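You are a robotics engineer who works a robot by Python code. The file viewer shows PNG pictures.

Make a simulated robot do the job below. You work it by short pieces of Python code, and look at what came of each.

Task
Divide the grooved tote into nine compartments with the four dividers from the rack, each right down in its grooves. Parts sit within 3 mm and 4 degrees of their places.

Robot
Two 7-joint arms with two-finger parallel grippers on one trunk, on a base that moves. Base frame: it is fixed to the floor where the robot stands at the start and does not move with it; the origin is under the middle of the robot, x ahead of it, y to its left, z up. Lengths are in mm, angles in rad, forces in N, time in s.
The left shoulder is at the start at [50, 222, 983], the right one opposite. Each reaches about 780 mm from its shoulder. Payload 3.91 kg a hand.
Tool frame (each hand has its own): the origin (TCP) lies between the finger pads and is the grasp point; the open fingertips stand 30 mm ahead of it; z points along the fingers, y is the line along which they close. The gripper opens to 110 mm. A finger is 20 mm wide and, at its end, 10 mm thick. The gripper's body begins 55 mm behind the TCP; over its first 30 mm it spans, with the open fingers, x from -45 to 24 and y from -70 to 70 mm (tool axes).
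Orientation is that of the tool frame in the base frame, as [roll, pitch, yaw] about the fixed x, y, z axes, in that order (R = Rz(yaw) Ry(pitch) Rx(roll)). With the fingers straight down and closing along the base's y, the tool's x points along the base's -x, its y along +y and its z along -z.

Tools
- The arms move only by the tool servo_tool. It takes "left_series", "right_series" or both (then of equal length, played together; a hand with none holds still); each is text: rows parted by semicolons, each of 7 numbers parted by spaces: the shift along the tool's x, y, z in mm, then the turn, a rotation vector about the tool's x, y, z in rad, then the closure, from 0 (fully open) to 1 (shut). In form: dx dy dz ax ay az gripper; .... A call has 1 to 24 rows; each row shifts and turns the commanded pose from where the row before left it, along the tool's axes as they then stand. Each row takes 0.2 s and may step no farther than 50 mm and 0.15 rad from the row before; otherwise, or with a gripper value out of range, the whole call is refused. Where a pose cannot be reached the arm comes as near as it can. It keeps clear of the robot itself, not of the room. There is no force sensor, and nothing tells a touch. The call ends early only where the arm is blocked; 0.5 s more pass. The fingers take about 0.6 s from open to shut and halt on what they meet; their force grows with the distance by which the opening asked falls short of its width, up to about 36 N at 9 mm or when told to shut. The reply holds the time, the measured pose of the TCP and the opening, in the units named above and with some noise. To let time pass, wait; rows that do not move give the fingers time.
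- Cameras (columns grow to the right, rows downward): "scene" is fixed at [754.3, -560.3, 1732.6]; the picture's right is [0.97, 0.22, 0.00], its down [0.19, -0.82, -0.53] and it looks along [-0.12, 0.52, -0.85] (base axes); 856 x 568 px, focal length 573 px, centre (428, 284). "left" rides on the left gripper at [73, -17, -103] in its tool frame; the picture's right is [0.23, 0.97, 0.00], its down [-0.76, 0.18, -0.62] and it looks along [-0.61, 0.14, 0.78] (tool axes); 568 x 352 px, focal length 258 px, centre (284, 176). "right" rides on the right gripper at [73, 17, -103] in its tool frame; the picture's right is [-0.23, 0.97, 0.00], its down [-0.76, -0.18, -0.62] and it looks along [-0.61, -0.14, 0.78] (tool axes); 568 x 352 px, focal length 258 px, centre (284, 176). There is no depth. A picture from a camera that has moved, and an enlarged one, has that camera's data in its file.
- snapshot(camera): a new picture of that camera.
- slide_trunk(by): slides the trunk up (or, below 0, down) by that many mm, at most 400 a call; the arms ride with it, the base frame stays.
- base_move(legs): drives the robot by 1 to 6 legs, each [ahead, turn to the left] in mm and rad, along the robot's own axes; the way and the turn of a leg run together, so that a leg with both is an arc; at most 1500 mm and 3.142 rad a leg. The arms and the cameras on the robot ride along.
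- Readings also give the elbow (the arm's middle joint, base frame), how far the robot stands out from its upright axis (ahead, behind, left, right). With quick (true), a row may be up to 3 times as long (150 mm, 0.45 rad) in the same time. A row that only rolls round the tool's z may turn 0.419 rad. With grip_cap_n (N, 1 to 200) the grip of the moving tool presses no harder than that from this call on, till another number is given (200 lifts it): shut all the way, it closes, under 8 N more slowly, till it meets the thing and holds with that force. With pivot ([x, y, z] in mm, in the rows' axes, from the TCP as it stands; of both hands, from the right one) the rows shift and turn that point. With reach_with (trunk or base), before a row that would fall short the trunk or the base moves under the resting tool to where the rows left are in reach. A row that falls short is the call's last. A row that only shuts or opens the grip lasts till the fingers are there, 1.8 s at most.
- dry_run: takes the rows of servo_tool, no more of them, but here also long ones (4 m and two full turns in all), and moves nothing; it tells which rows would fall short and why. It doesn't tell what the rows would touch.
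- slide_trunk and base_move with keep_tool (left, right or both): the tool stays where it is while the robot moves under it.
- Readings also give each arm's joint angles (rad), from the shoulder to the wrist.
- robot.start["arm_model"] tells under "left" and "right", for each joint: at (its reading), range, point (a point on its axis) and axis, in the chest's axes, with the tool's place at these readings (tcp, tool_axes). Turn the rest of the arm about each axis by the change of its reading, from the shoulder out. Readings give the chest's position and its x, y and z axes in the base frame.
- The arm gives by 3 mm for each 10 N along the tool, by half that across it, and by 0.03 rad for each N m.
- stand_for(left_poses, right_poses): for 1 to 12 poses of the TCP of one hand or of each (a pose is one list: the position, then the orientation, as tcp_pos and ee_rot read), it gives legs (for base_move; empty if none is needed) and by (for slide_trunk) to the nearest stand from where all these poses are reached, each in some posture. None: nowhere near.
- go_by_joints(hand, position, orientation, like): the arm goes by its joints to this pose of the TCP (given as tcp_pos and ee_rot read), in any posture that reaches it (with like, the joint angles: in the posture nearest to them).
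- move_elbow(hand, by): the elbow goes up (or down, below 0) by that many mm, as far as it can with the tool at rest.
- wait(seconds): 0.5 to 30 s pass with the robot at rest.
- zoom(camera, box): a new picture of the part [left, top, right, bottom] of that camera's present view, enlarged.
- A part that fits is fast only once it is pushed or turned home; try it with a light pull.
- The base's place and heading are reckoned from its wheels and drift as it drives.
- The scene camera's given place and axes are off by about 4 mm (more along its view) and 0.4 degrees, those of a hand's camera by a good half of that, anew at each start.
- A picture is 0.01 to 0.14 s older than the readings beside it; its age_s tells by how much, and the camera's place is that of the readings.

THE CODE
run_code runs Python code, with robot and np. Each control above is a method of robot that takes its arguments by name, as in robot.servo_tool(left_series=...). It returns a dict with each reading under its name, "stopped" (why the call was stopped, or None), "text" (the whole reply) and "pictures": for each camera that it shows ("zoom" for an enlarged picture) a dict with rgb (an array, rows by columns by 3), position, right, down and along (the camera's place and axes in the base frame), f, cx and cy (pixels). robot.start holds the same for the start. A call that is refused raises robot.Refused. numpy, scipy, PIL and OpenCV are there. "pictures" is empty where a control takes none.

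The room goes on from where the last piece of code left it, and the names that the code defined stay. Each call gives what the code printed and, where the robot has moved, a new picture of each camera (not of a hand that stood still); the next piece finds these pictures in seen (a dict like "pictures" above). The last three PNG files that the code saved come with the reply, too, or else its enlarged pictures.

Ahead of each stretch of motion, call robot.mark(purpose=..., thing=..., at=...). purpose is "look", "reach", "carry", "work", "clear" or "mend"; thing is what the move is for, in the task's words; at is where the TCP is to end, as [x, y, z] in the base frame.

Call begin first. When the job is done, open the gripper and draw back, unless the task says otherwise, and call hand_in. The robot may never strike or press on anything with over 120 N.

Request:
begin()

```text
The code runs in /workdir/runs/start0.
time_s: 0.0
left_tcp_pos: [380.6, 133.7, 1167.5]
left_ee_rot: [3.141, -0.001, 3.14]
left_opening: 109.8
left_joint angles: [2.599, 0.38, -1.895, 1.187, -0.712, 2.011, -2.299]
left_elbow: [199.5, 316.6, 1220.9]
right_tcp_pos: [303.7, -156.6, 1144.7]
right_ee_rot: [3.14, -0.002, -3.141]
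right_opening: 110.2
right_joint angles: [2.599, 0.625, -1.686, 1.588, -0.681, 2.011, -2.016]
right_elbow: [183.6, -381.7, 1199.5]
trunk travel left (down, up): [-225.0, 257.0]
robot x, y, heading: [-1.6, 0.0, 0.001]
stands out: [429.0, 293.0, 387.0, 445.0]
chest position: [0.7, -0.4, 983.4]
chest axes: [[1.0, 0.0, 0.0], [0.0, 1.0, 0.0], [0.0, 0.0, 1.0]]
at 0 s; pictures: scene, right, left
```

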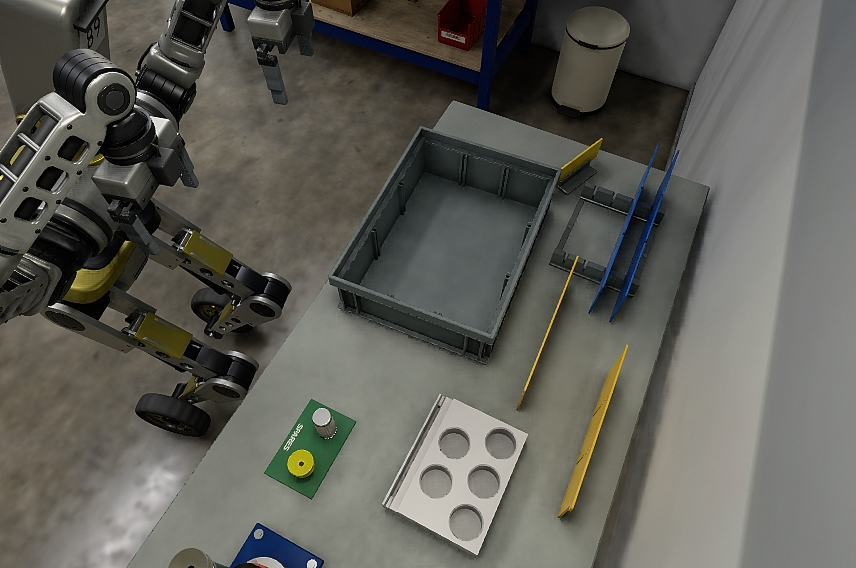

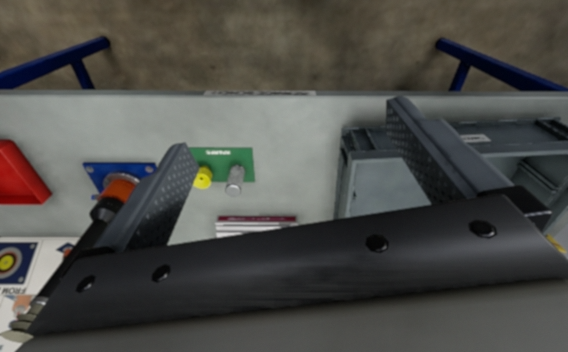

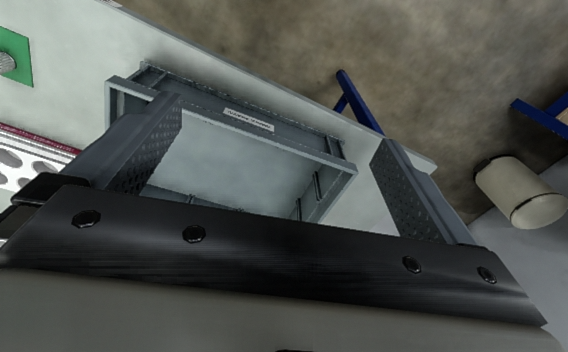

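```python
import numpy as np, cv2
from PIL import Image
print({k:(v if k not in('pictures',) else None) for k,v in robot.start.items()})
for c,p in robot.start['pictures'].items():
    print(c,{k:v for k,v in p.items() if k!='rgb'})
def save(p,n): Image.fromarray(np.asarray(p['rgb']).astype(np.uint8)).save(n)
Z={}
for n,b in dict(tote=[310,110,580,380],rack=[520,120,720,340],yel=[480,230,680,540]).items():
    r=robot.zoom(camera='scene',box=b); p=r['pictures']['zoom']; Z[n]=p; save(p,n+'.png'); print(n,p['rgb'].shape,{k:v for k,v in p.items() if k!='rgb'})
```

```text
{'stopped': None, 'text': 'time_s: 0.0\nleft_tcp_pos: [380.6, 133.7, 1167.5]\nleft_ee_rot: [3.141, -0.001, 3.14]\nleft_opening: 109.8\nleft_joint angles: [2.599, 0.38, -1.895, 1.187, -0.712, 2.011, -2.299]\nleft_elbow: [199.5, 316.6, 1220.9]\nright_tcp_pos: [303.7, -156.6, 1144.7]\nright_ee_rot: [3.14, -0.002, -3.141]\nright_opening: 110.2\nright_joint angles: [2.599, 0.625, -1.686, 1.588, -0.681, 2.011, -2.016]\nright_elbow: [183.6, -381.7, 1199.5]\ntrunk travel left (down, up): [-225.0, 257.0]\nrobot x, y, heading: [-1.6, 0.0, 0.001]\nstands out: [429.0, 293.0, 387.0, 445.0]\nchest position: [0.7, -0.4, 983.4]\nchest axes: [[1.0, 0.0, 0.0], [0.0, 1.0, 0.0], [0.0, 0.0, 1.0]]', 'time_s': 0.0, 'left_tcp_pos': [380.6, 133.7, 1167.5], 'left_ee_rot': [3.141, -0.001, 3.14], 'left_opening': 109.8, 'left_joint angles': [2.599, 0.38, -1.895, 1.187, -0.712, 2.011, -2.299], 'left_elbow': [199.5, 316.6, 1220.9], 'right_tcp_pos': [303.7, -156.6, 1144.7], 'right_ee_rot': [3.14, -0.002, -3.141], 'right_opening': 110.2, 'right_joint angles': [2.599, 0.625, -1.686, 1.588, -0.681, 2.011, -2.016], 'right_elbow': [183.6, -381.7, 1199.5], 'trunk travel left (down, up)': [-225.0, 257.0], 'robot x, y, heading': [-1.6, 0.0, 0.001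], 'stands out': [429.0, 293.0, 387.0, 445.0], 'chest position': [0.7, -0.4, 983.4], 'chest axes': [[1.0, 0.0, 0.0], [0.0, 1.0, 0.0], [0.0, 0.0, 1.0]], 'pictures': None, 'arm_model': {'left': {'at': [2.59914, 0.38101, -1.89595, 1.18613, -0.7114, 2.00992, -2.2986], 'range': [[-1.15192, 2.96706], [-0.40143, 2.56563], [-2.56563, 2.56563], [0.03491, 2.51327], [-2.86234, 2.86234], [-2.00713, 2.00713], [-3.00197, 3.00197]], 'point': [[50.0, 157.8, 0.0], [50.0, 222.2, 0.0], [92.8, 255.4, 71.0], [201.7, 315.3, 239.3], [262.7, 266.5, 292.2], [380.6, 134.2, 375.5], [380.6, 134.2, 320.5]], 'axis': [[0.0, -1.0, 0.0], [-0.8564, 0.0, 0.5163], [-0.4792, -0.3719, -0.795], [0.7502, 0.2965, -0.591], [-0.6021, 0.6758, -0.4253], [0.7467, 0.6652, -0.0001], [0.0, 0.0001, 1.0]], 'slides': [False, False, False, False, False, False, False], 'tcp': [380.6, 134.2, 185.5], 'tool_axes': [[-1.0, 0.0, 0.0], [0.0, 1.0, -0.0001], [0.0, -0.0001, -1.0]]}, 'right': {'at': [2.5981, 0.62448, -1.68546, 1.58773, -0.6812, 2.00992, -2.0162], 'range': [[-1.15192, 2.96706], [-0.40143, 2.56563], [-2.56563, 2.56563], [0.03491, 2.51327], [-2.86234, 2.86234], [-2.00713, 2.00713], [-3.00197, 3.00197]], 'point': [[50.0, -157.8, 0.0], [50.0, -222.2, 0.0], [87.5, -274.4, 62.0], [182.8, -380.1, 215.4], [227.4, -316.4, 268.7], [304.0, -156.6, 352.1], [303.9, -156.5, 297.1]], 'axis': [[0.0, -1.0, 0.0], [0.8559, 0.0, -0.5172], [0.4196, -0.5847, 0.6943], [-0.8157, 0.0928, 0.571], [0.3911, 0.8158, 0.4261], [-0.9021, 0.4316, 0.0018], [-0.0011, 0.0017, -1.0]], 'slides': [False, False, False, False, False, False, False], 'tcp': [303.8, -156.3, 162.1], 'tool_axes': [[-1.0, 0.0009, 0.0011], [0.0009, 1.0, 0.0017], [-0.0011, 0.0017, -1.0]]}}}
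scene {'position': array([ 754.3, -560.3, 1732.6]), 'right': array([0.9745, 0.2242, 0.    ]), 'down': array([ 0.1897, -0.8246, -0.533 ]), 'along': array([-0.1195,  0.5194, -0.8461]), 'f': 573.3, 'cx': 428.0, 'cy': 284.0, 'age_s': 0.027}
right {'position': array([ 230.9, -139.9, 1247.5]), 'right': array([0.2284, 0.9735, 0.0016]), 'down': array([ 0.7626, -0.1799,  0.6213]), 'along': array([ 0.6053, -0.1407, -0.7835]), 'f': 258.3, 'cx': 284.0, 'cy': 176.0, 'age_s': 0.016}
left {'position': array([ 308.2,  118.2, 1271.2]), 'right': array([-2.276e-01,  9.737e-01, -1.000e-04]), 'down': array([0.761 , 0.178 , 0.6238]), 'along': array([ 0.6075,  0.1419, -0.7816]), 'f': 258.3, 'cx': 284.0, 'cy': 176.0, 'age_s': 0.034}
tote (568, 856, 3) {'position': array([ 754.3, -560.3, 1732.6]), 'right': array([0.9745, 0.2242, 0.    ]), 'down': array([ 0.1897, -0.8246, -0.533 ]), 'along': array([-0.1195,  0.5194, -0.8461]), 'f': 1206.1, 'cx': 392.2, 'cy': 366.0, 'age_s': 0.027}
rack (568, 856, 3) {'position': array([ 754.3, -560.3, 1732.6]), 'right': array([0.9745, 0.2242, 0.    ]), 'down': array([ 0.1897, -0.8246, -0.533 ]), 'along': array([-0.1195,  0.5194, -0.8461]), 'f': 1480.2, 'cx': -67.7, 'cy': 423.4, 'age_s': 0.027}
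yel (568, 856, 3) {'position': array([ 754.3, -560.3, 1732.6]), 'right': array([0.9745, 0.2242, 0.    ]), 'down': array([ 0.1897, -0.8246, -0.533 ]), 'along': array([-0.1195,  0.5194, -0.8461]), 'f': 1050.5, 'cx': 149.5, 'cy': 98.9, 'age_s': 0.027}
at 0 s; pictures: tote.png, rack.png, yel.png
```

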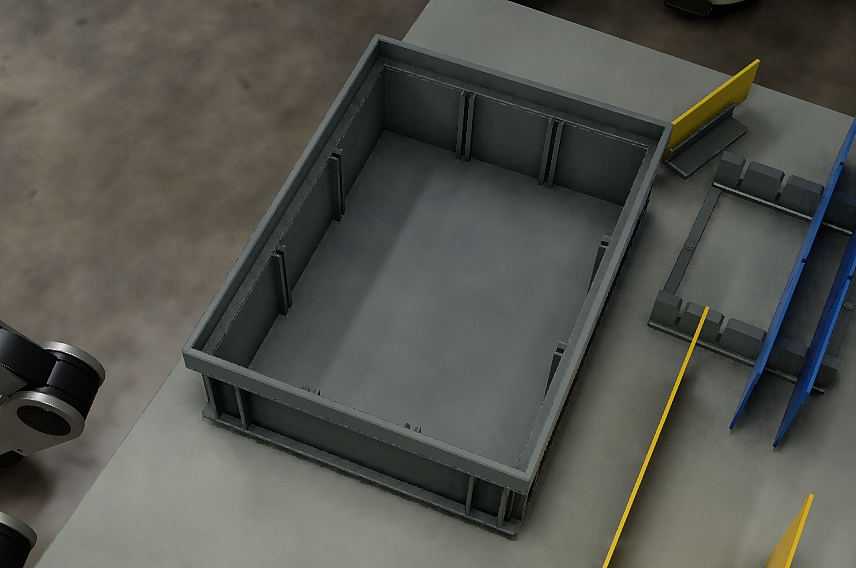

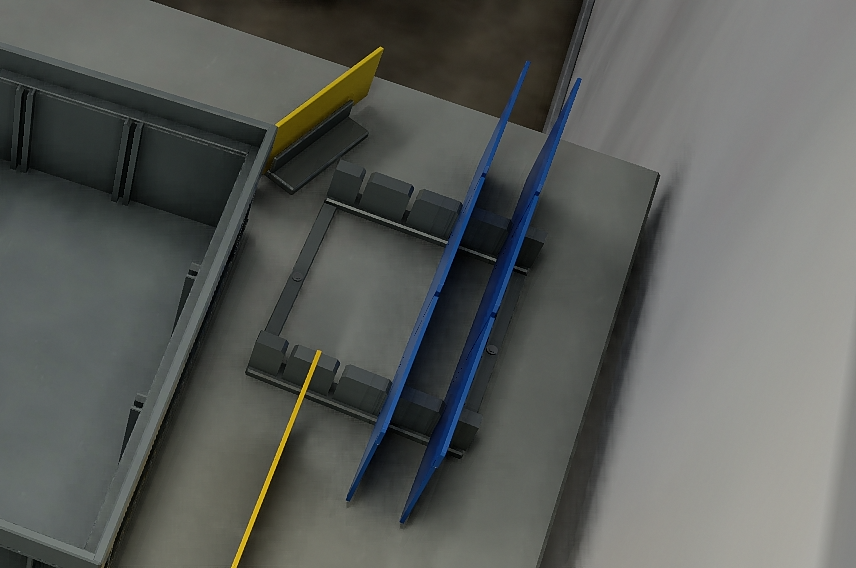

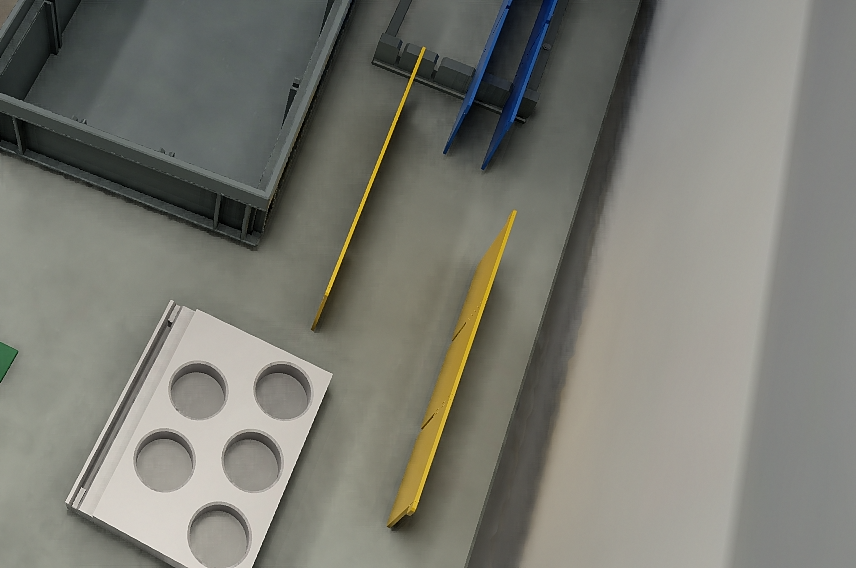

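```python
for n,b in dict(a=[500,330,660,440],b=[520,430,660,530],c=[530,120,680,220]).items():
    r=robot.zoom(camera='scene',box=b); p=r['pictures']['zoom']; Z[n]=p; save(p,n+'.png'); print(n,p['rgb'].shape,p['f'],p['cx'],p['cy'])
```

```text
a (568, 856, 3) 2960.4 -356.9 -237.5
b (568, 856, 3) 3256.5 -492.2 -829.3
c (568, 856, 3) 3256.5 -577.4 931.5
at 0 s; pictures: a.png, b.png, c.png
```

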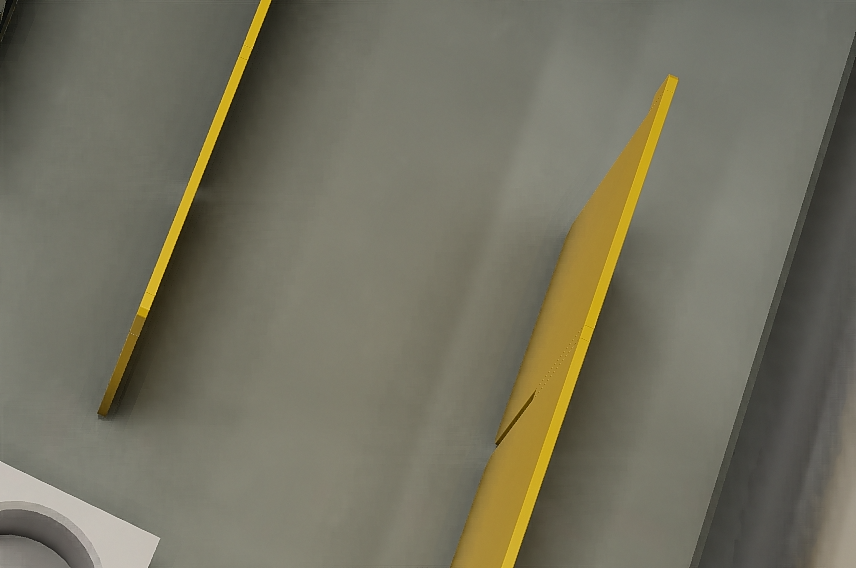

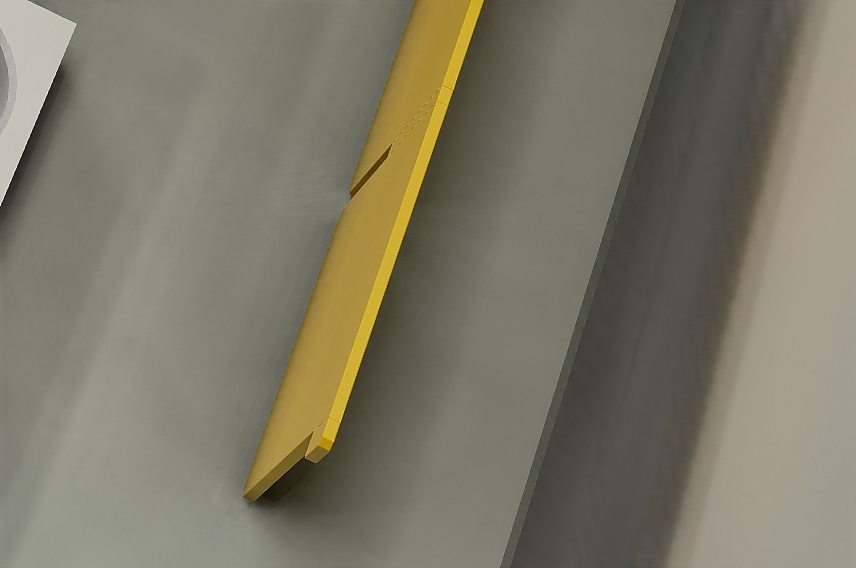

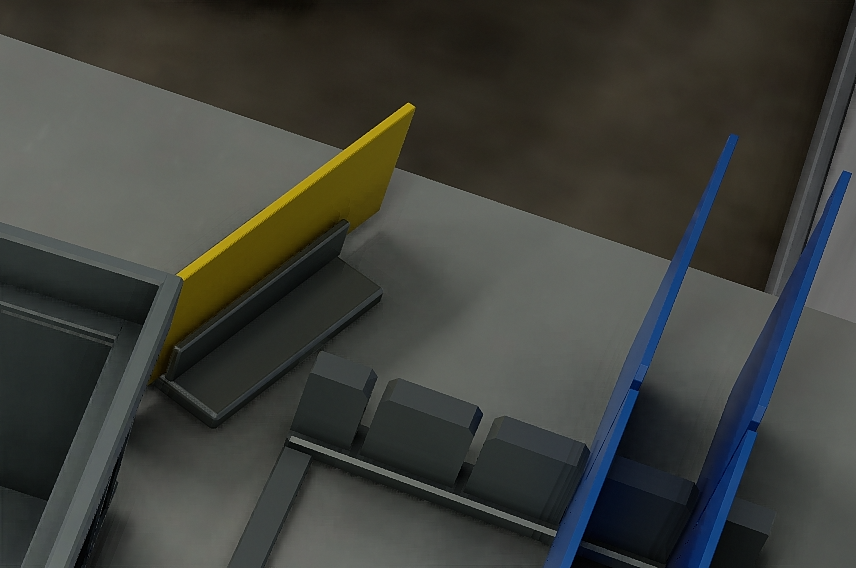

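```python
for n,b in dict(t1=[405,115,565,215],t2=[320,180,440,320],t3=[400,240,560,370]).items():
    r=robot.zoom(camera='scene',box=b); p=r['pictures']['zoom']; Z[n]=p; save(p,n+'.png'); print(n,p['rgb'].shape,p['f'],p['cx'],p['cy'])
```

```text
t1 (568, 856, 3) 3067.3 123.1 920.6
t2 (568, 856, 3) 2326.0 622.7 421.9
t3 (568, 856, 3) 2505.0 200.8 192.2
at 0 s; pictures: t1.png, t2.png, t3.png
```

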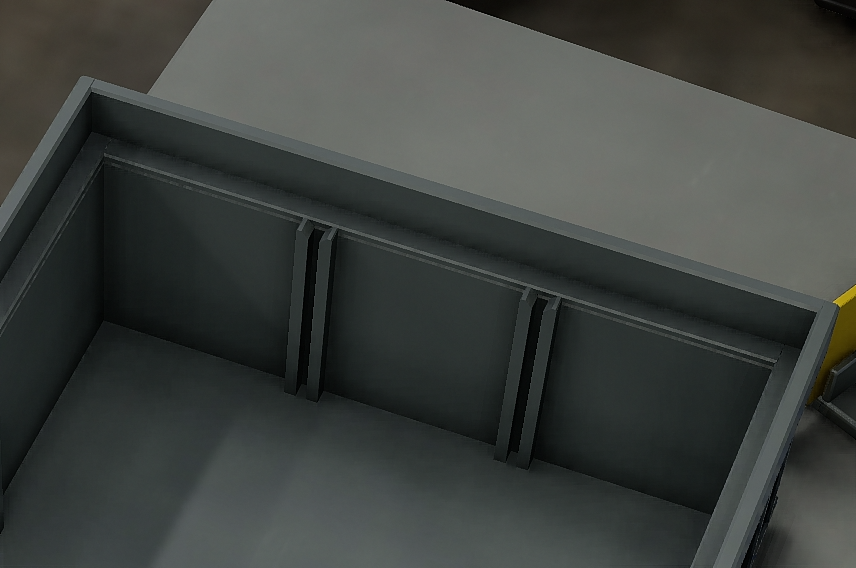

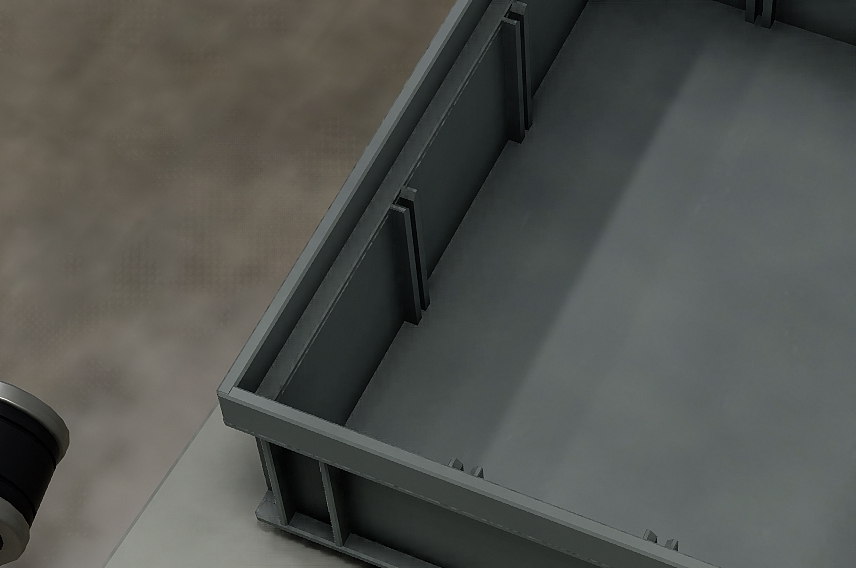

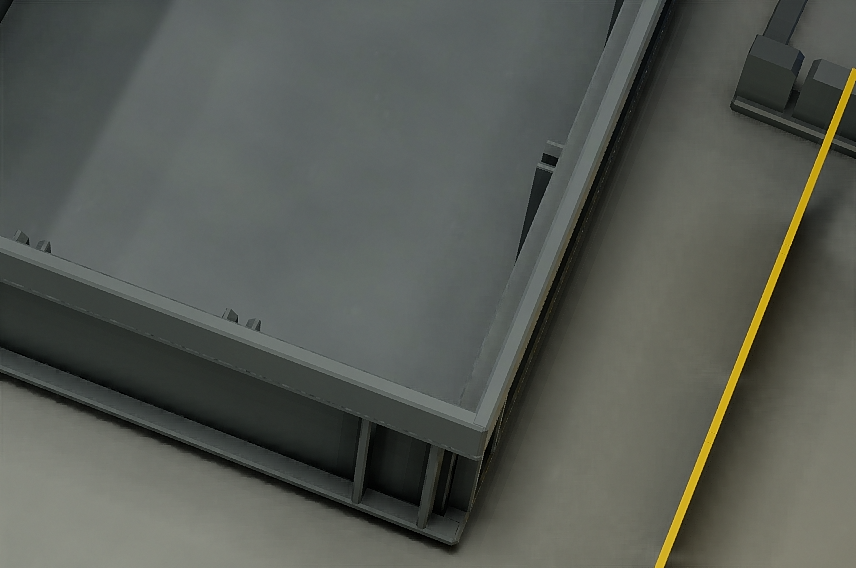

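```python
for n,(c,b) in dict(l1=('left',[90,50,240,150]),l2=('left',[250,120,400,230]),r1=('right',[320,100,568,230])).items():
    r=robot.zoom(camera=c,box=b); p=r['pictures']['zoom']; Z[n]=p; save(p,n+'.png'); print(n,p['rgb'].shape,p['f'],p['cx'],p['cy'])
```

```text
l1 (352, 568, 3) 909.3 702.9 443.5
l2 (352, 568, 3) 826.6 152.8 179.2
r1 (352, 568, 3) 591.7 -82.5 201.2
at 0 s; pictures: l1.png, l2.png, r1.png
```

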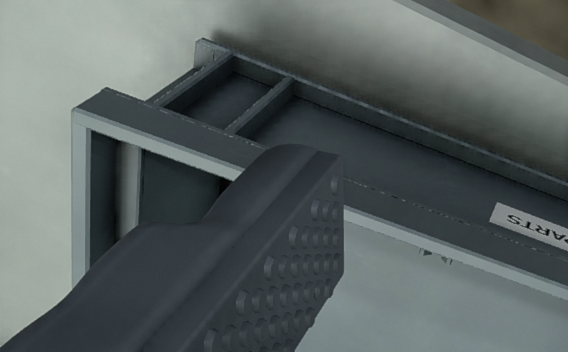

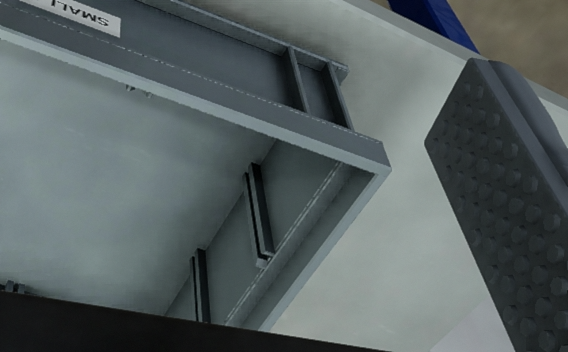

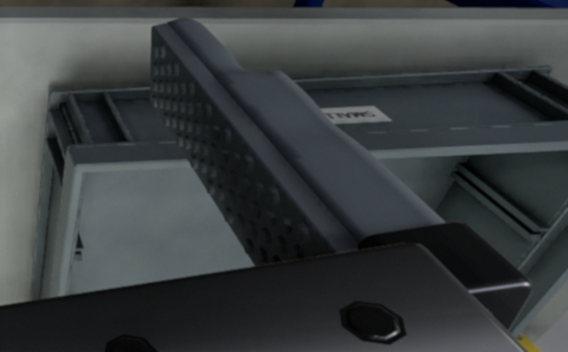

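```python
def ray(p,u,v):
    d=np.array(p['along'])+np.array(p['right'])*(u-p['cx'])/p['f']+np.array(p['down'])*(v-p['cy'])/p['f']
    return np.array(p['position'],float),d/np.linalg.norm(d)
def onz(p,u,v,z):
    o,d=ray(p,u,v); return o+d*(z-o[2])/d[2]
def tri(obs):
    A=np.zeros((3,3));b=np.zeros(3);R=[]
    for p,u,v in obs:
        o,d=ray(p,u,v);M=np.eye(3)-np.outer(d,d);A+=M;b+=M@o;R.append((o,M))
    X=np.linalg.solve(A,b); return X,[round(float(np.linalg.norm(M@(X-o))),1) for o,M in R]
def proj(p,X):
    X=np.asarray(X,float)-np.array(p['position']); z=X@np.array(p['along'])
    return np.stack([p['cx']+p['f']*(X@np.array(p['right']))/z,p['cy']+p['f']*(X@np.array(p['down']))/z],-1)
np.set_printoptions(precision=1,suppress=True,linewidth=150)
print('rim near-right',tri([(Z['t2'],218,391),(Z['l1'],72,110),(Z['r1'],67,163)]))
print('rim near-left',tri([(Z['t1'],82,76),(Z['l2'],391,170)]))
print('foot near-right',tri([(Z['t2'],256,517),(Z['l1'],200,39),(Z['r1'],51,86)]))
```

```text
rim near-right (array([474.2, -89.7, 923.6]), [2.8, 2.2, 4.3])
rim near-left (array([541.2, 301.2, 924.6]), [1.8, 1.8])
foot near-right (array([475. , -85.5, 817.3]), [0.5, 2.3, 1.9])
at 0 s; pictures: none, as the robot has not moved
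```

```python
zr=924
C=[onz(Z['t2'],218,391,zr),onz(Z['t1'],82,76,zr),onz(Z['t1'],838,305,zr),onz(Z['t3'],487,431,zr)]
for i in range(4):
    d=C[(i+1)%4]-C[i]; print(C[i],np.linalg.norm(d),np.degrees(np.arctan2(d[1],d[0])))
def vert(p,ub,vb,zb,ut,vt):
    B=onz(p,ub,vb,zb); o,d=ray(p,ut,vt); t=((B[:2]-o[:2])@d[:2])/(d[:2]@d[:2]); T=o+t*d
    return B,T
for zt in (810,814):
    print('zt',zt)
    print('inner corner',vert(Z['t1'],104,321,zt+3,104,156))
    print('rib',vert(Z['t1'],296,393,zt+3,308,230), vert(Z['t1'],505,461,zt+3,532,298))
    print('Y2 near',vert(Z['b'],243,496,zt,313,431))
    print('Y1 near',vert(Z['a'],97,413,zt,137,314))
    print('B1',vert(Z['rack'],348,501,zt+6,381,433))
for n,b in dict(d=[575,215,665,330],e=[600,135,700,240],f=[535,225,625,295]).items():
    r=robot.zoom(camera='scene',box=b); p=r['pictures']['zoom']; Z[n]=p; save(p,n+'.png'); print(n,p['rgb'].shape,p['f'],p['cx'],p['cy'])
```

```text
[473.3 -86.8 924. ] 391.9089502045054 80.10648981354194
[540.6 299.3 924. ] 294.597548905366 -10.399269947258714
[830.4 246.1 924. ] 391.749730046544 -99.86958269735936
[ 763.2 -139.8  924. ] 294.7597805442299 169.6319656116951
zt 810
inner corner (array([552.7, 281.6, 813. ]), array([553.2, 281.7, 902.6]))
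rib (array([635.8, 261.1, 813. ]), array([636. , 261.1, 902.6])) (array([722.4, 244.8, 813. ]), array([722.7, 244.9, 903.6]))
Y2 near (array([ 908.5, -356.8,  810. ]), array([ 909.1, -357.2,  896.9]))
Y1 near (array([ 822.9, -203.4,  810. ]), array([ 823.7, -203.6,  896.2]))
B1 (array([926.4,   5.1, 816. ]), array([926.4,   5.1, 907.3]))
zt 814
inner corner (array([553.6, 277.9, 817. ]), array([554. , 278. , 906.2]))
rib (array([636.3, 257.5, 817. ]), array([636.5, 257.6, 906.2])) (array([722.5, 241.3, 817. ]), array([722.9, 241.4, 907.2]))
Y2 near (array([ 907.9, -357.7,  814. ]), array([ 908.4, -358.1,  900.5]))
Y1 near (array([ 822.6, -205. ,  814. ]), array([ 823.4, -205.1,  899.8]))
B1 (array([925.7,   2.6, 820. ]), array([925.6,   2.6, 910.9]))
d (568, 856, 3) 2831.7 -520.3 340.8
e (568, 856, 3) 3101.4 -772.9 806.0
f (568, 856, 3) 4652.1 -805.4 478.7
at 0 s; pictures: d.png, e.png, f.png
```

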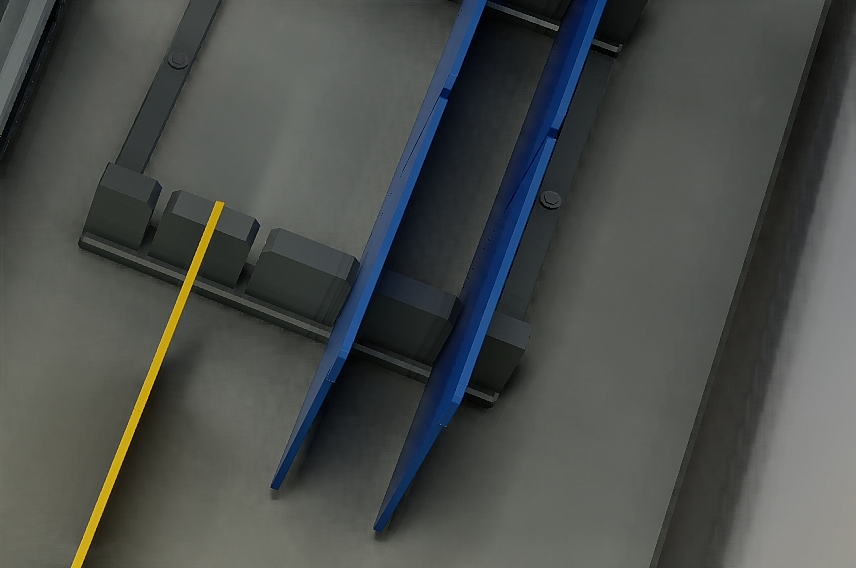

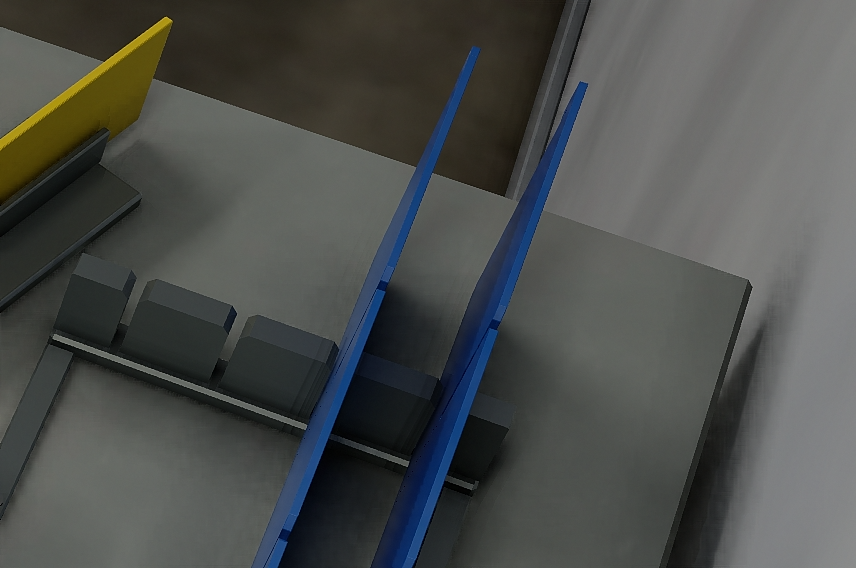

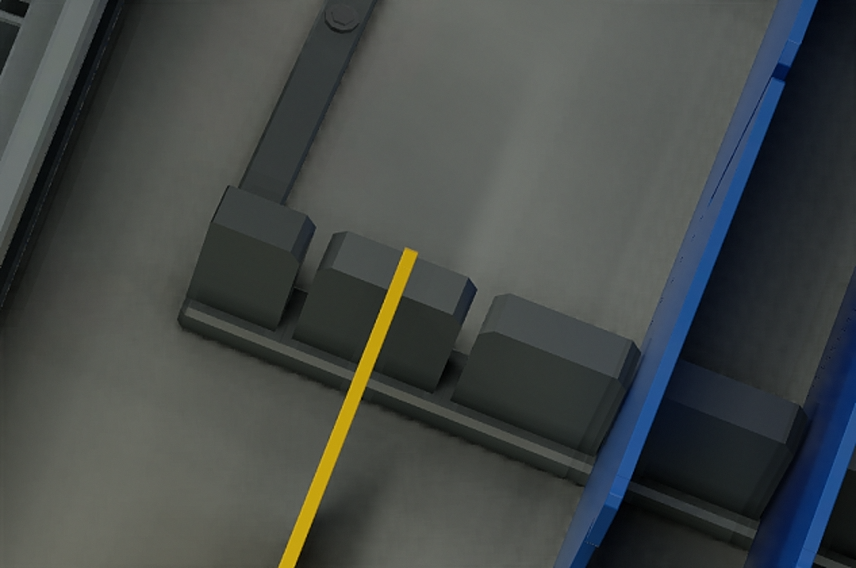

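```python
S=robot.start['pictures']['scene']
print('table',[onz(S,u,v,812) for u,v in [(452,101),(127,568),(709,187),(594,568)]])
print('wheels',onz(S,172,420,80),onz(S,222,312,80))
L0=robot.start['pictures']['left'];R0=robot.start['pictures']['right']
print('legs',onz(R0,106,42,0),onz(R0,441,44,0),onz(L0,340,73,0))
r=robot.zoom(camera='scene',box=[0,130,330,460]); save(r['pictures']['zoom'],'base.png'); Z['base']=r['pictures']['zoom']
for pose in ([[1000,185,905,np.pi,0,np.pi/2-0.12]],[[650,100,905,np.pi,0,np.pi/2-0.17],[1000,185,905,np.pi,0,np.pi/2-0.12]]):
    print(robot.stand_for(left_poses=pose)['text'])
    print(robot.stand_for(right_poses=pose)['text'])
print(robot.stand_for(right_poses=[[930,-230,905,np.pi,0,np.pi/2-0.12]])['text'])
```

```text
table [array([564.6, 518.3, 812. ]), array([ 308.8, -565.9,  812. ]), array([1151.4,  376. ,  812. ]), array([ 967.1, -414.5,  812. ])]
wheels [-111.7 -180.2   80. ] [-118.1  194.9   80. ]
legs [ 289.8 -949.3    0. ] [632.8 475.8   0. ] [622.4 466.1   0. ]
legs: [[0.0, 0.785], [424.3, 0.0], [0.0, -2.356]]
by: 100.0
legs: [[0.0, 0.785], [424.3, 0.0], [0.0, 0.262]]
by: 100.0
legs: [[0.0, 0.244], [309.2, 0.0], [0.0, -1.292]]
by: -100.0
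legs: [[0.0, 0.895], [480.2, 0.0], [0.0, 0.152]]
by: 100.0
legs: [[0.0, -0.321], [237.2, 0.0], [0.0, 1.368]]
by: 100.0
at 0 s; pictures: scene, base.png
```

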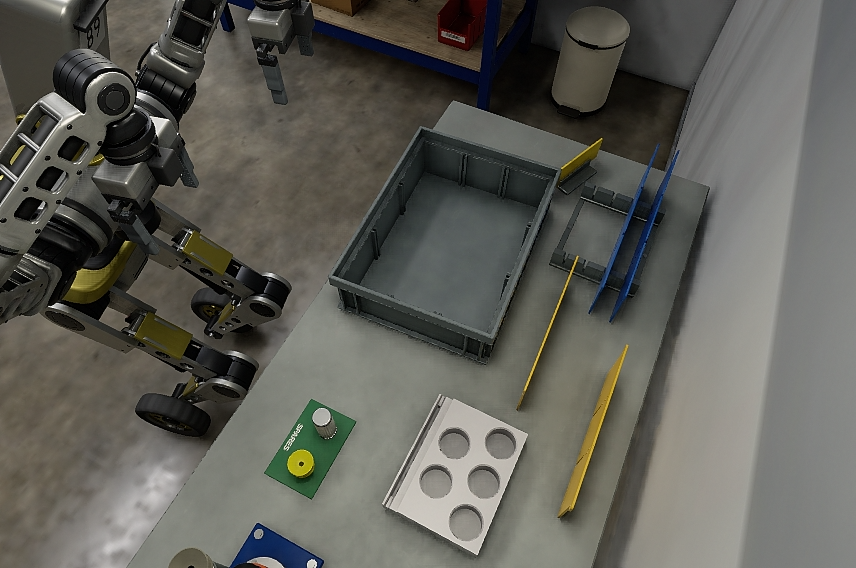

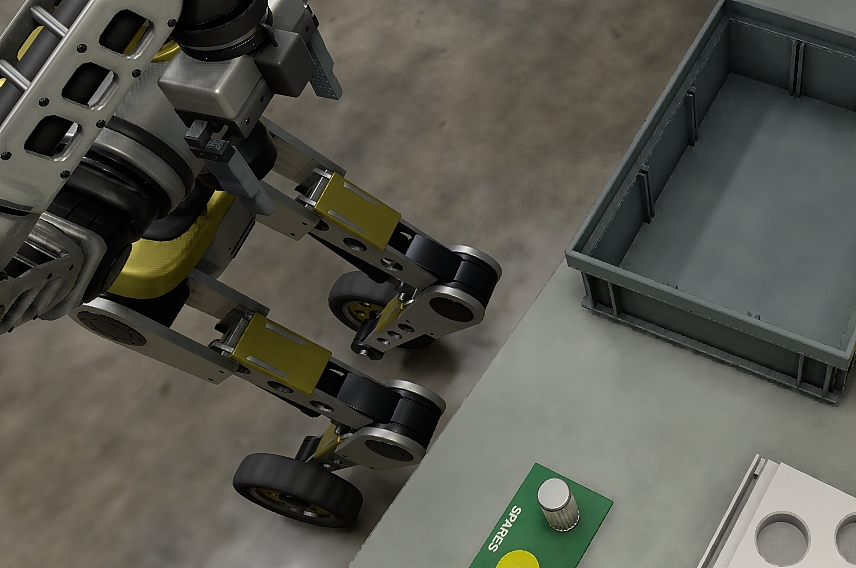

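```python
from scipy.optimize import least_squares
def sym(p,r,l):
    f=lambda X: np.r_[proj(p,[X[0],-X[1],X[2]])-r,proj(p,X)-l]
    s=least_squares(f,[100,100,400]); return s.x,s.fun
B=Z['base']
print('knee',sym(B,(412,403),(475,270)))
print('wheel',sym(B,(298,488),(385,308)))
print('thigh',sym(B,(283,353),(358,210)))
def ony(p,u,v,y):
    o,d=ray(p,u,v); return o+d*(y-o[1])/d[1]
for uv in [(205,245),(235,225),(190,205),(175,300)]: print(uv,ony(B,*uv,0))
print('hip',ony(B,110,325,-150),ony(B,110,325,-180))
r=robot.zoom(camera='scene',box=[0,140,200,340]); p=r['pictures']['zoom']; Z['pel']=p
im=(255*(p['rgb']/255.)**0.6).astype(np.uint8); Image.fromarray(im).save('pel.png')
r=robot.zoom(camera='scene',box=[0,0,330,220]); p=r['pictures']['zoom']; Z['up']=p
im=(255*(p['rgb']/255.)**0.6).astype(np.uint8); Image.fromarray(im).save('up.png')
```

```text
knee (array([195.4, 112.1, 482.2]), array([ 1.8,  0.8, -2. , -0.9]))
wheel (array([-83.1, 176.8, 145.2]), array([ 0.,  0., -0., -0.]))
thigh (array([ 42.4, 117.3, 578.4]), array([-0.4, -0.2,  0.4,  0.2]))
(205, 245) [-120.3    0.   606. ]
(235, 225) [-40.5   0.  680.2]
(190, 205) [-89.7   0.  709.1]
(175, 300) [-277.1    0.   396.1]
hip [-157.8 -150.   630.2] [ -91.2 -180.   710.8]
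at 0 s; pictures: pel.png, up.png
```

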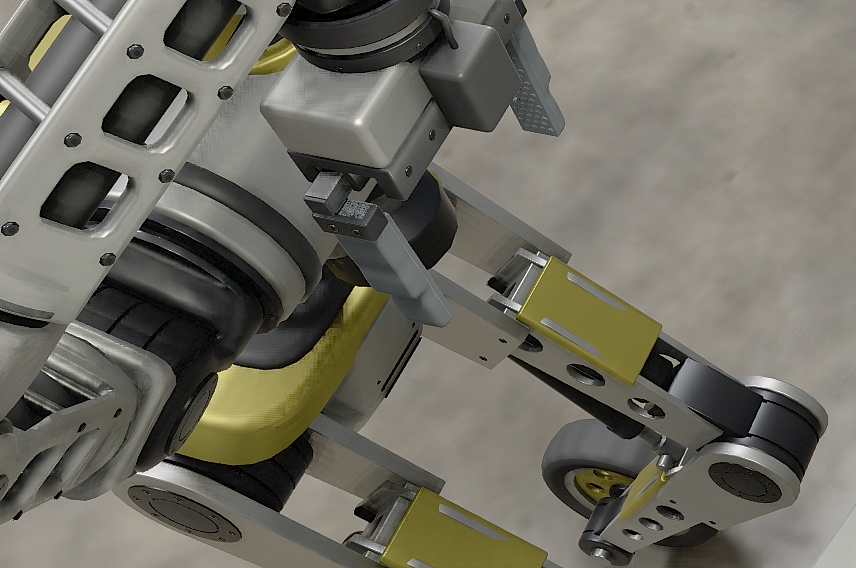

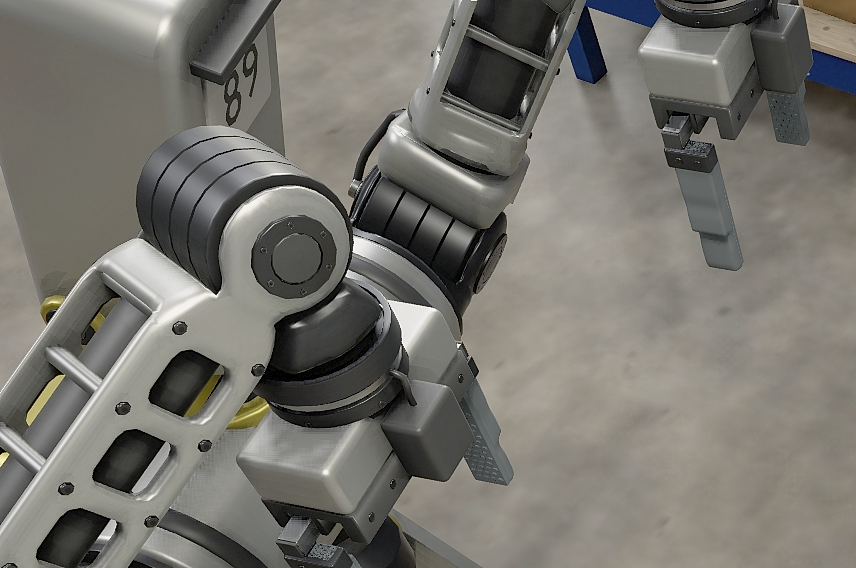

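```python
def mosaic(cam,u0,v0,nu,nv):
    W,H=(856,568) if cam=='scene' else (568,352)
    f0=573.3 if cam=='scene' else 258.3
    du,dv=(140,92) if cam=='scene' else (92,56)
    F=6*f0; out=np.zeros((nv*dv*6,nu*du*6,3),np.float32); wt=np.zeros(out.shape[:2],np.float32)
    CX=(W/2-u0)*6; CY=(H/2-v0)*6
    for i in range(nu):
        for j in range(nv):
            l=min(max(u0+i*du-1,0),W-W/6); t=min(max(v0+j*dv-1,0),H-H/6)
            p=robot.zoom(camera=cam,box=[l,t,l+W/6,t+H/6])['pictures']['zoom']
            s=F/p['f']
            M=np.array([[s,0,CX-0.5-s*(p['cx']-0.5)],[0,s,CY-0.5-s*(p['cy']-0.5)]])
            w=cv2.warpAffine(np.ones(p['rgb'].shape[:2],np.float32),M,out.shape[1::-1])
            out+=cv2.warpAffine(p['rgb'].astype(np.float32),M,out.shape[1::-1]); wt+=w
    q=dict(p); q.update(rgb=(out/np.maximum(wt,1e-3)[...,None]).clip(0,255).astype(np.uint8),f=F,cx=CX,cy=CY); return q
def crop(p,u,v,w=140,h=94,s=6,g=0.7,pts=None,lines=None,grid=True):
    # continuous coords (corner origin)
    l=int(round(u-w/2));t=int(round(v-h/2))
    M=np.array([[s,0,s*(0.5-l)-0.5],[0,s,s*(0.5-t)-0.5]],float)
    im=cv2.warpAffine(p['rgb'],M,(int(w*s),int(h*s)),flags=cv2.INTER_CUBIC)
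    im=(255*(im/255.)**g).astype(np.uint8)
    if grid:
        st=10 if s>=4 else (20 if s>=2 else 100)
        for x in range((l//st+1)*st,l+w,st):
            X=int((x-l)*s); cv2.line(im,(X,0),(X,6),(255,255,255),1)
            if (x//st)%2==0: cv2.putText(im,str(x),(X-14,17),0,0.35,(255,255,255),1)
        for y in range((t//st+1)*st,t+h,st):
            Y=int((y-t)*s); cv2.line(im,(0,Y),(6,Y),(255,255,255),1)
            if (y//st)%2==0: cv2.putText(im,str(y),(8,Y+4),0,0.35,(255,255,255),1)
    T=lambda a:(int(round(((a[0]-l)*s-0.5)*16)),int(round(((a[1]-t)*s-0.5)*16)))
    for a in (pts if pts is not None else []): cv2.circle(im,T(a),32,(255,0,0),1,cv2.LINE_AA,4)
    for a,b in (lines if lines is not None else []):
        if max(abs(np.r_[a,b]))<2e4: cv2.line(im,T(a),T(b),(255,0,0),1,cv2.LINE_AA,4)
    return im
def sheet(ims,n,cols=2):
    h=max(i.shape[0] for i in ims);w=max(i.shape[1] for i in ims)
    rows=(len(ims)+cols-1)//cols; o=np.zeros((rows*h,cols*w,3),np.uint8)
    for k,i in enumerate(ims): o[k//cols*h:k//cols*h+i.shape[0],k%cols*w:k%cols*w+i.shape[1]]=i
    Image.fromarray(o).save(n)
M0=mosaic('scene',300,90,3,5)
print(M0['rgb'].shape,M0['cx'],M0['cy'])
m=lambda u,v:((u-300)*6,(v-90)*6)
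sheet([crop(M0,*m(*uv),w=120,h=90,s=5) for uv in [(464,158),(506,171),(401,185),(374,233)]],'s1.png')
sheet([crop(M0,*m(*uv),w=120,h=90,s=5) for uv in [(506,276),(529,226),(389,292),(437,312)]],'s2.png')
sheet([crop(M0,*m(*uv),w=120,h=90,s=5) for uv in [(462,183),(503,196),(403,212),(378,257)]],'s3.png')
```

```text
(2760, 2520, 3) 768.0 1164.0
at 0 s; pictures: s1.png, s2.png, s3.png
```

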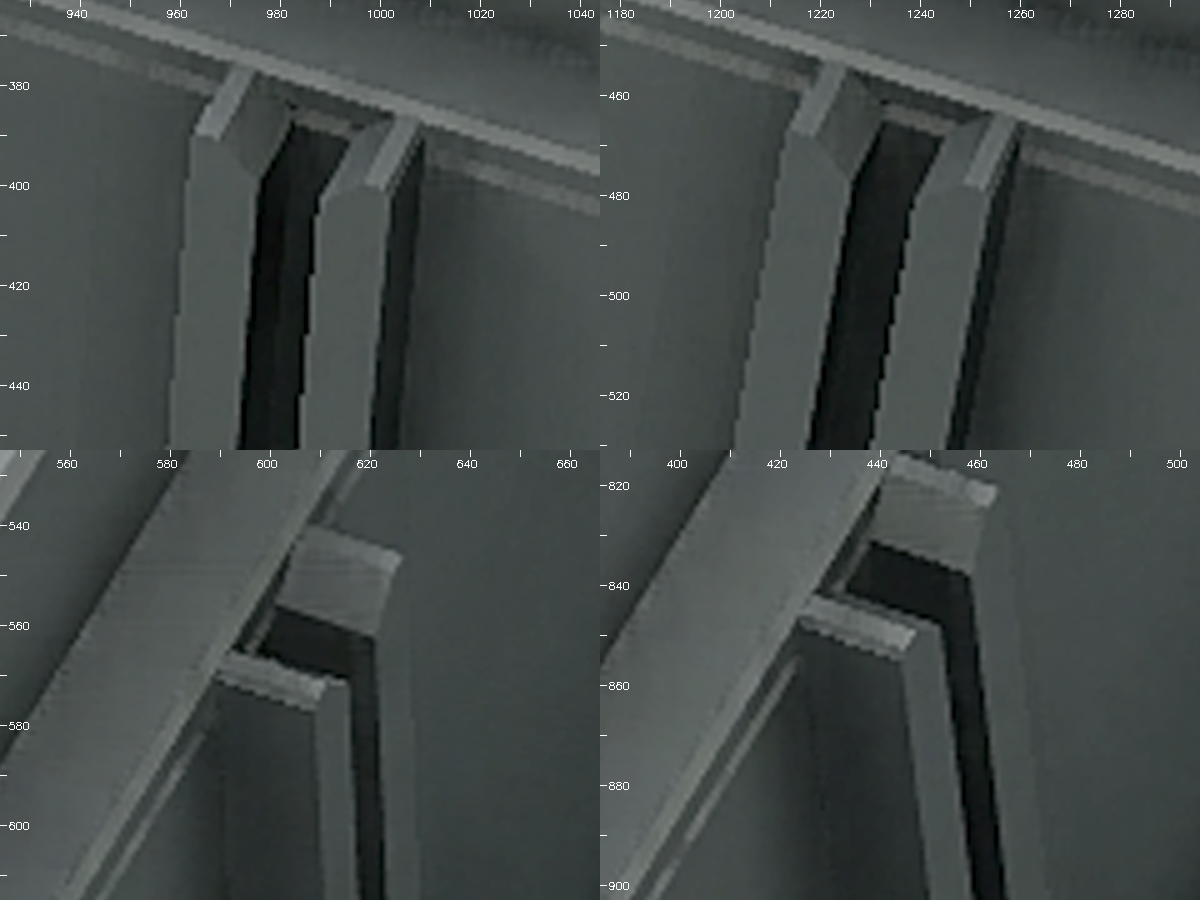

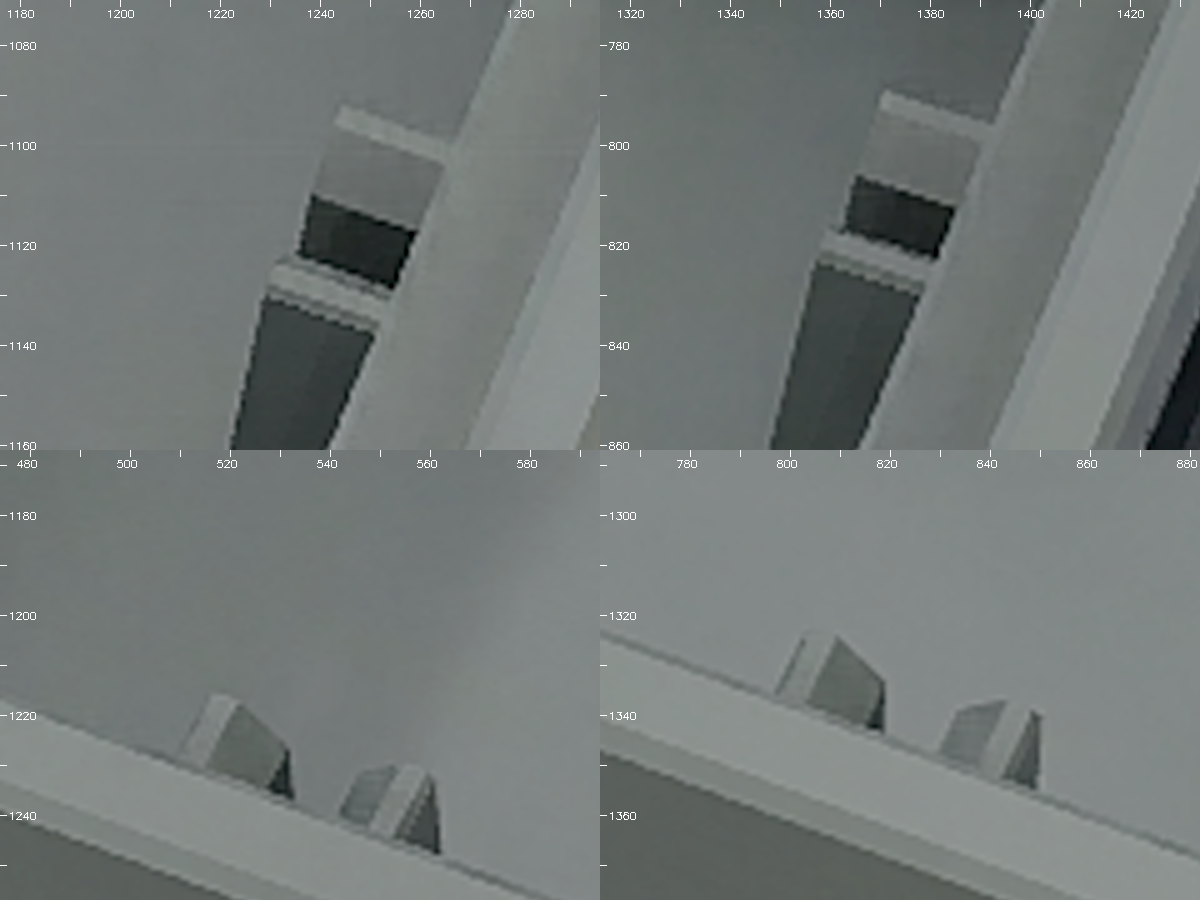

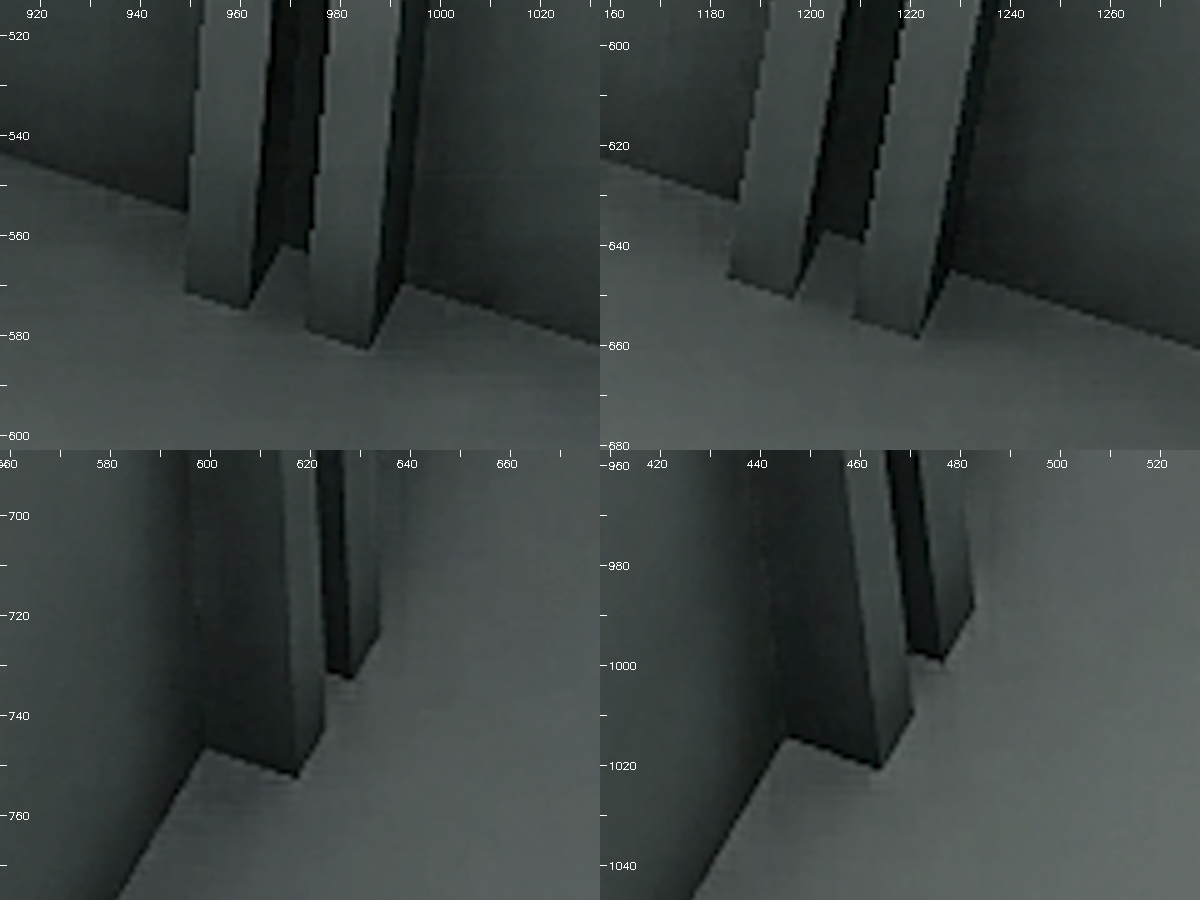

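```python
sheet([crop(M0,*m(*uv),w=120,h=90,s=5) for uv in [(333,279),(423,131),(556,173),(491,338)]],'s1.png')
sheet([crop(M0,*m(*uv),w=150,h=112,s=4) for uv in [(527,386),(520,405),(571,506),(625,351)]],'s2.png')
sheet([crop(M0,*m(*uv),w=200,h=150,s=3) for uv in [(612,295),(602,313),(668,152),(636,238)]],'s3.png')
```

```text
at 0 s; pictures: s1.png, s2.png, s3.png
```

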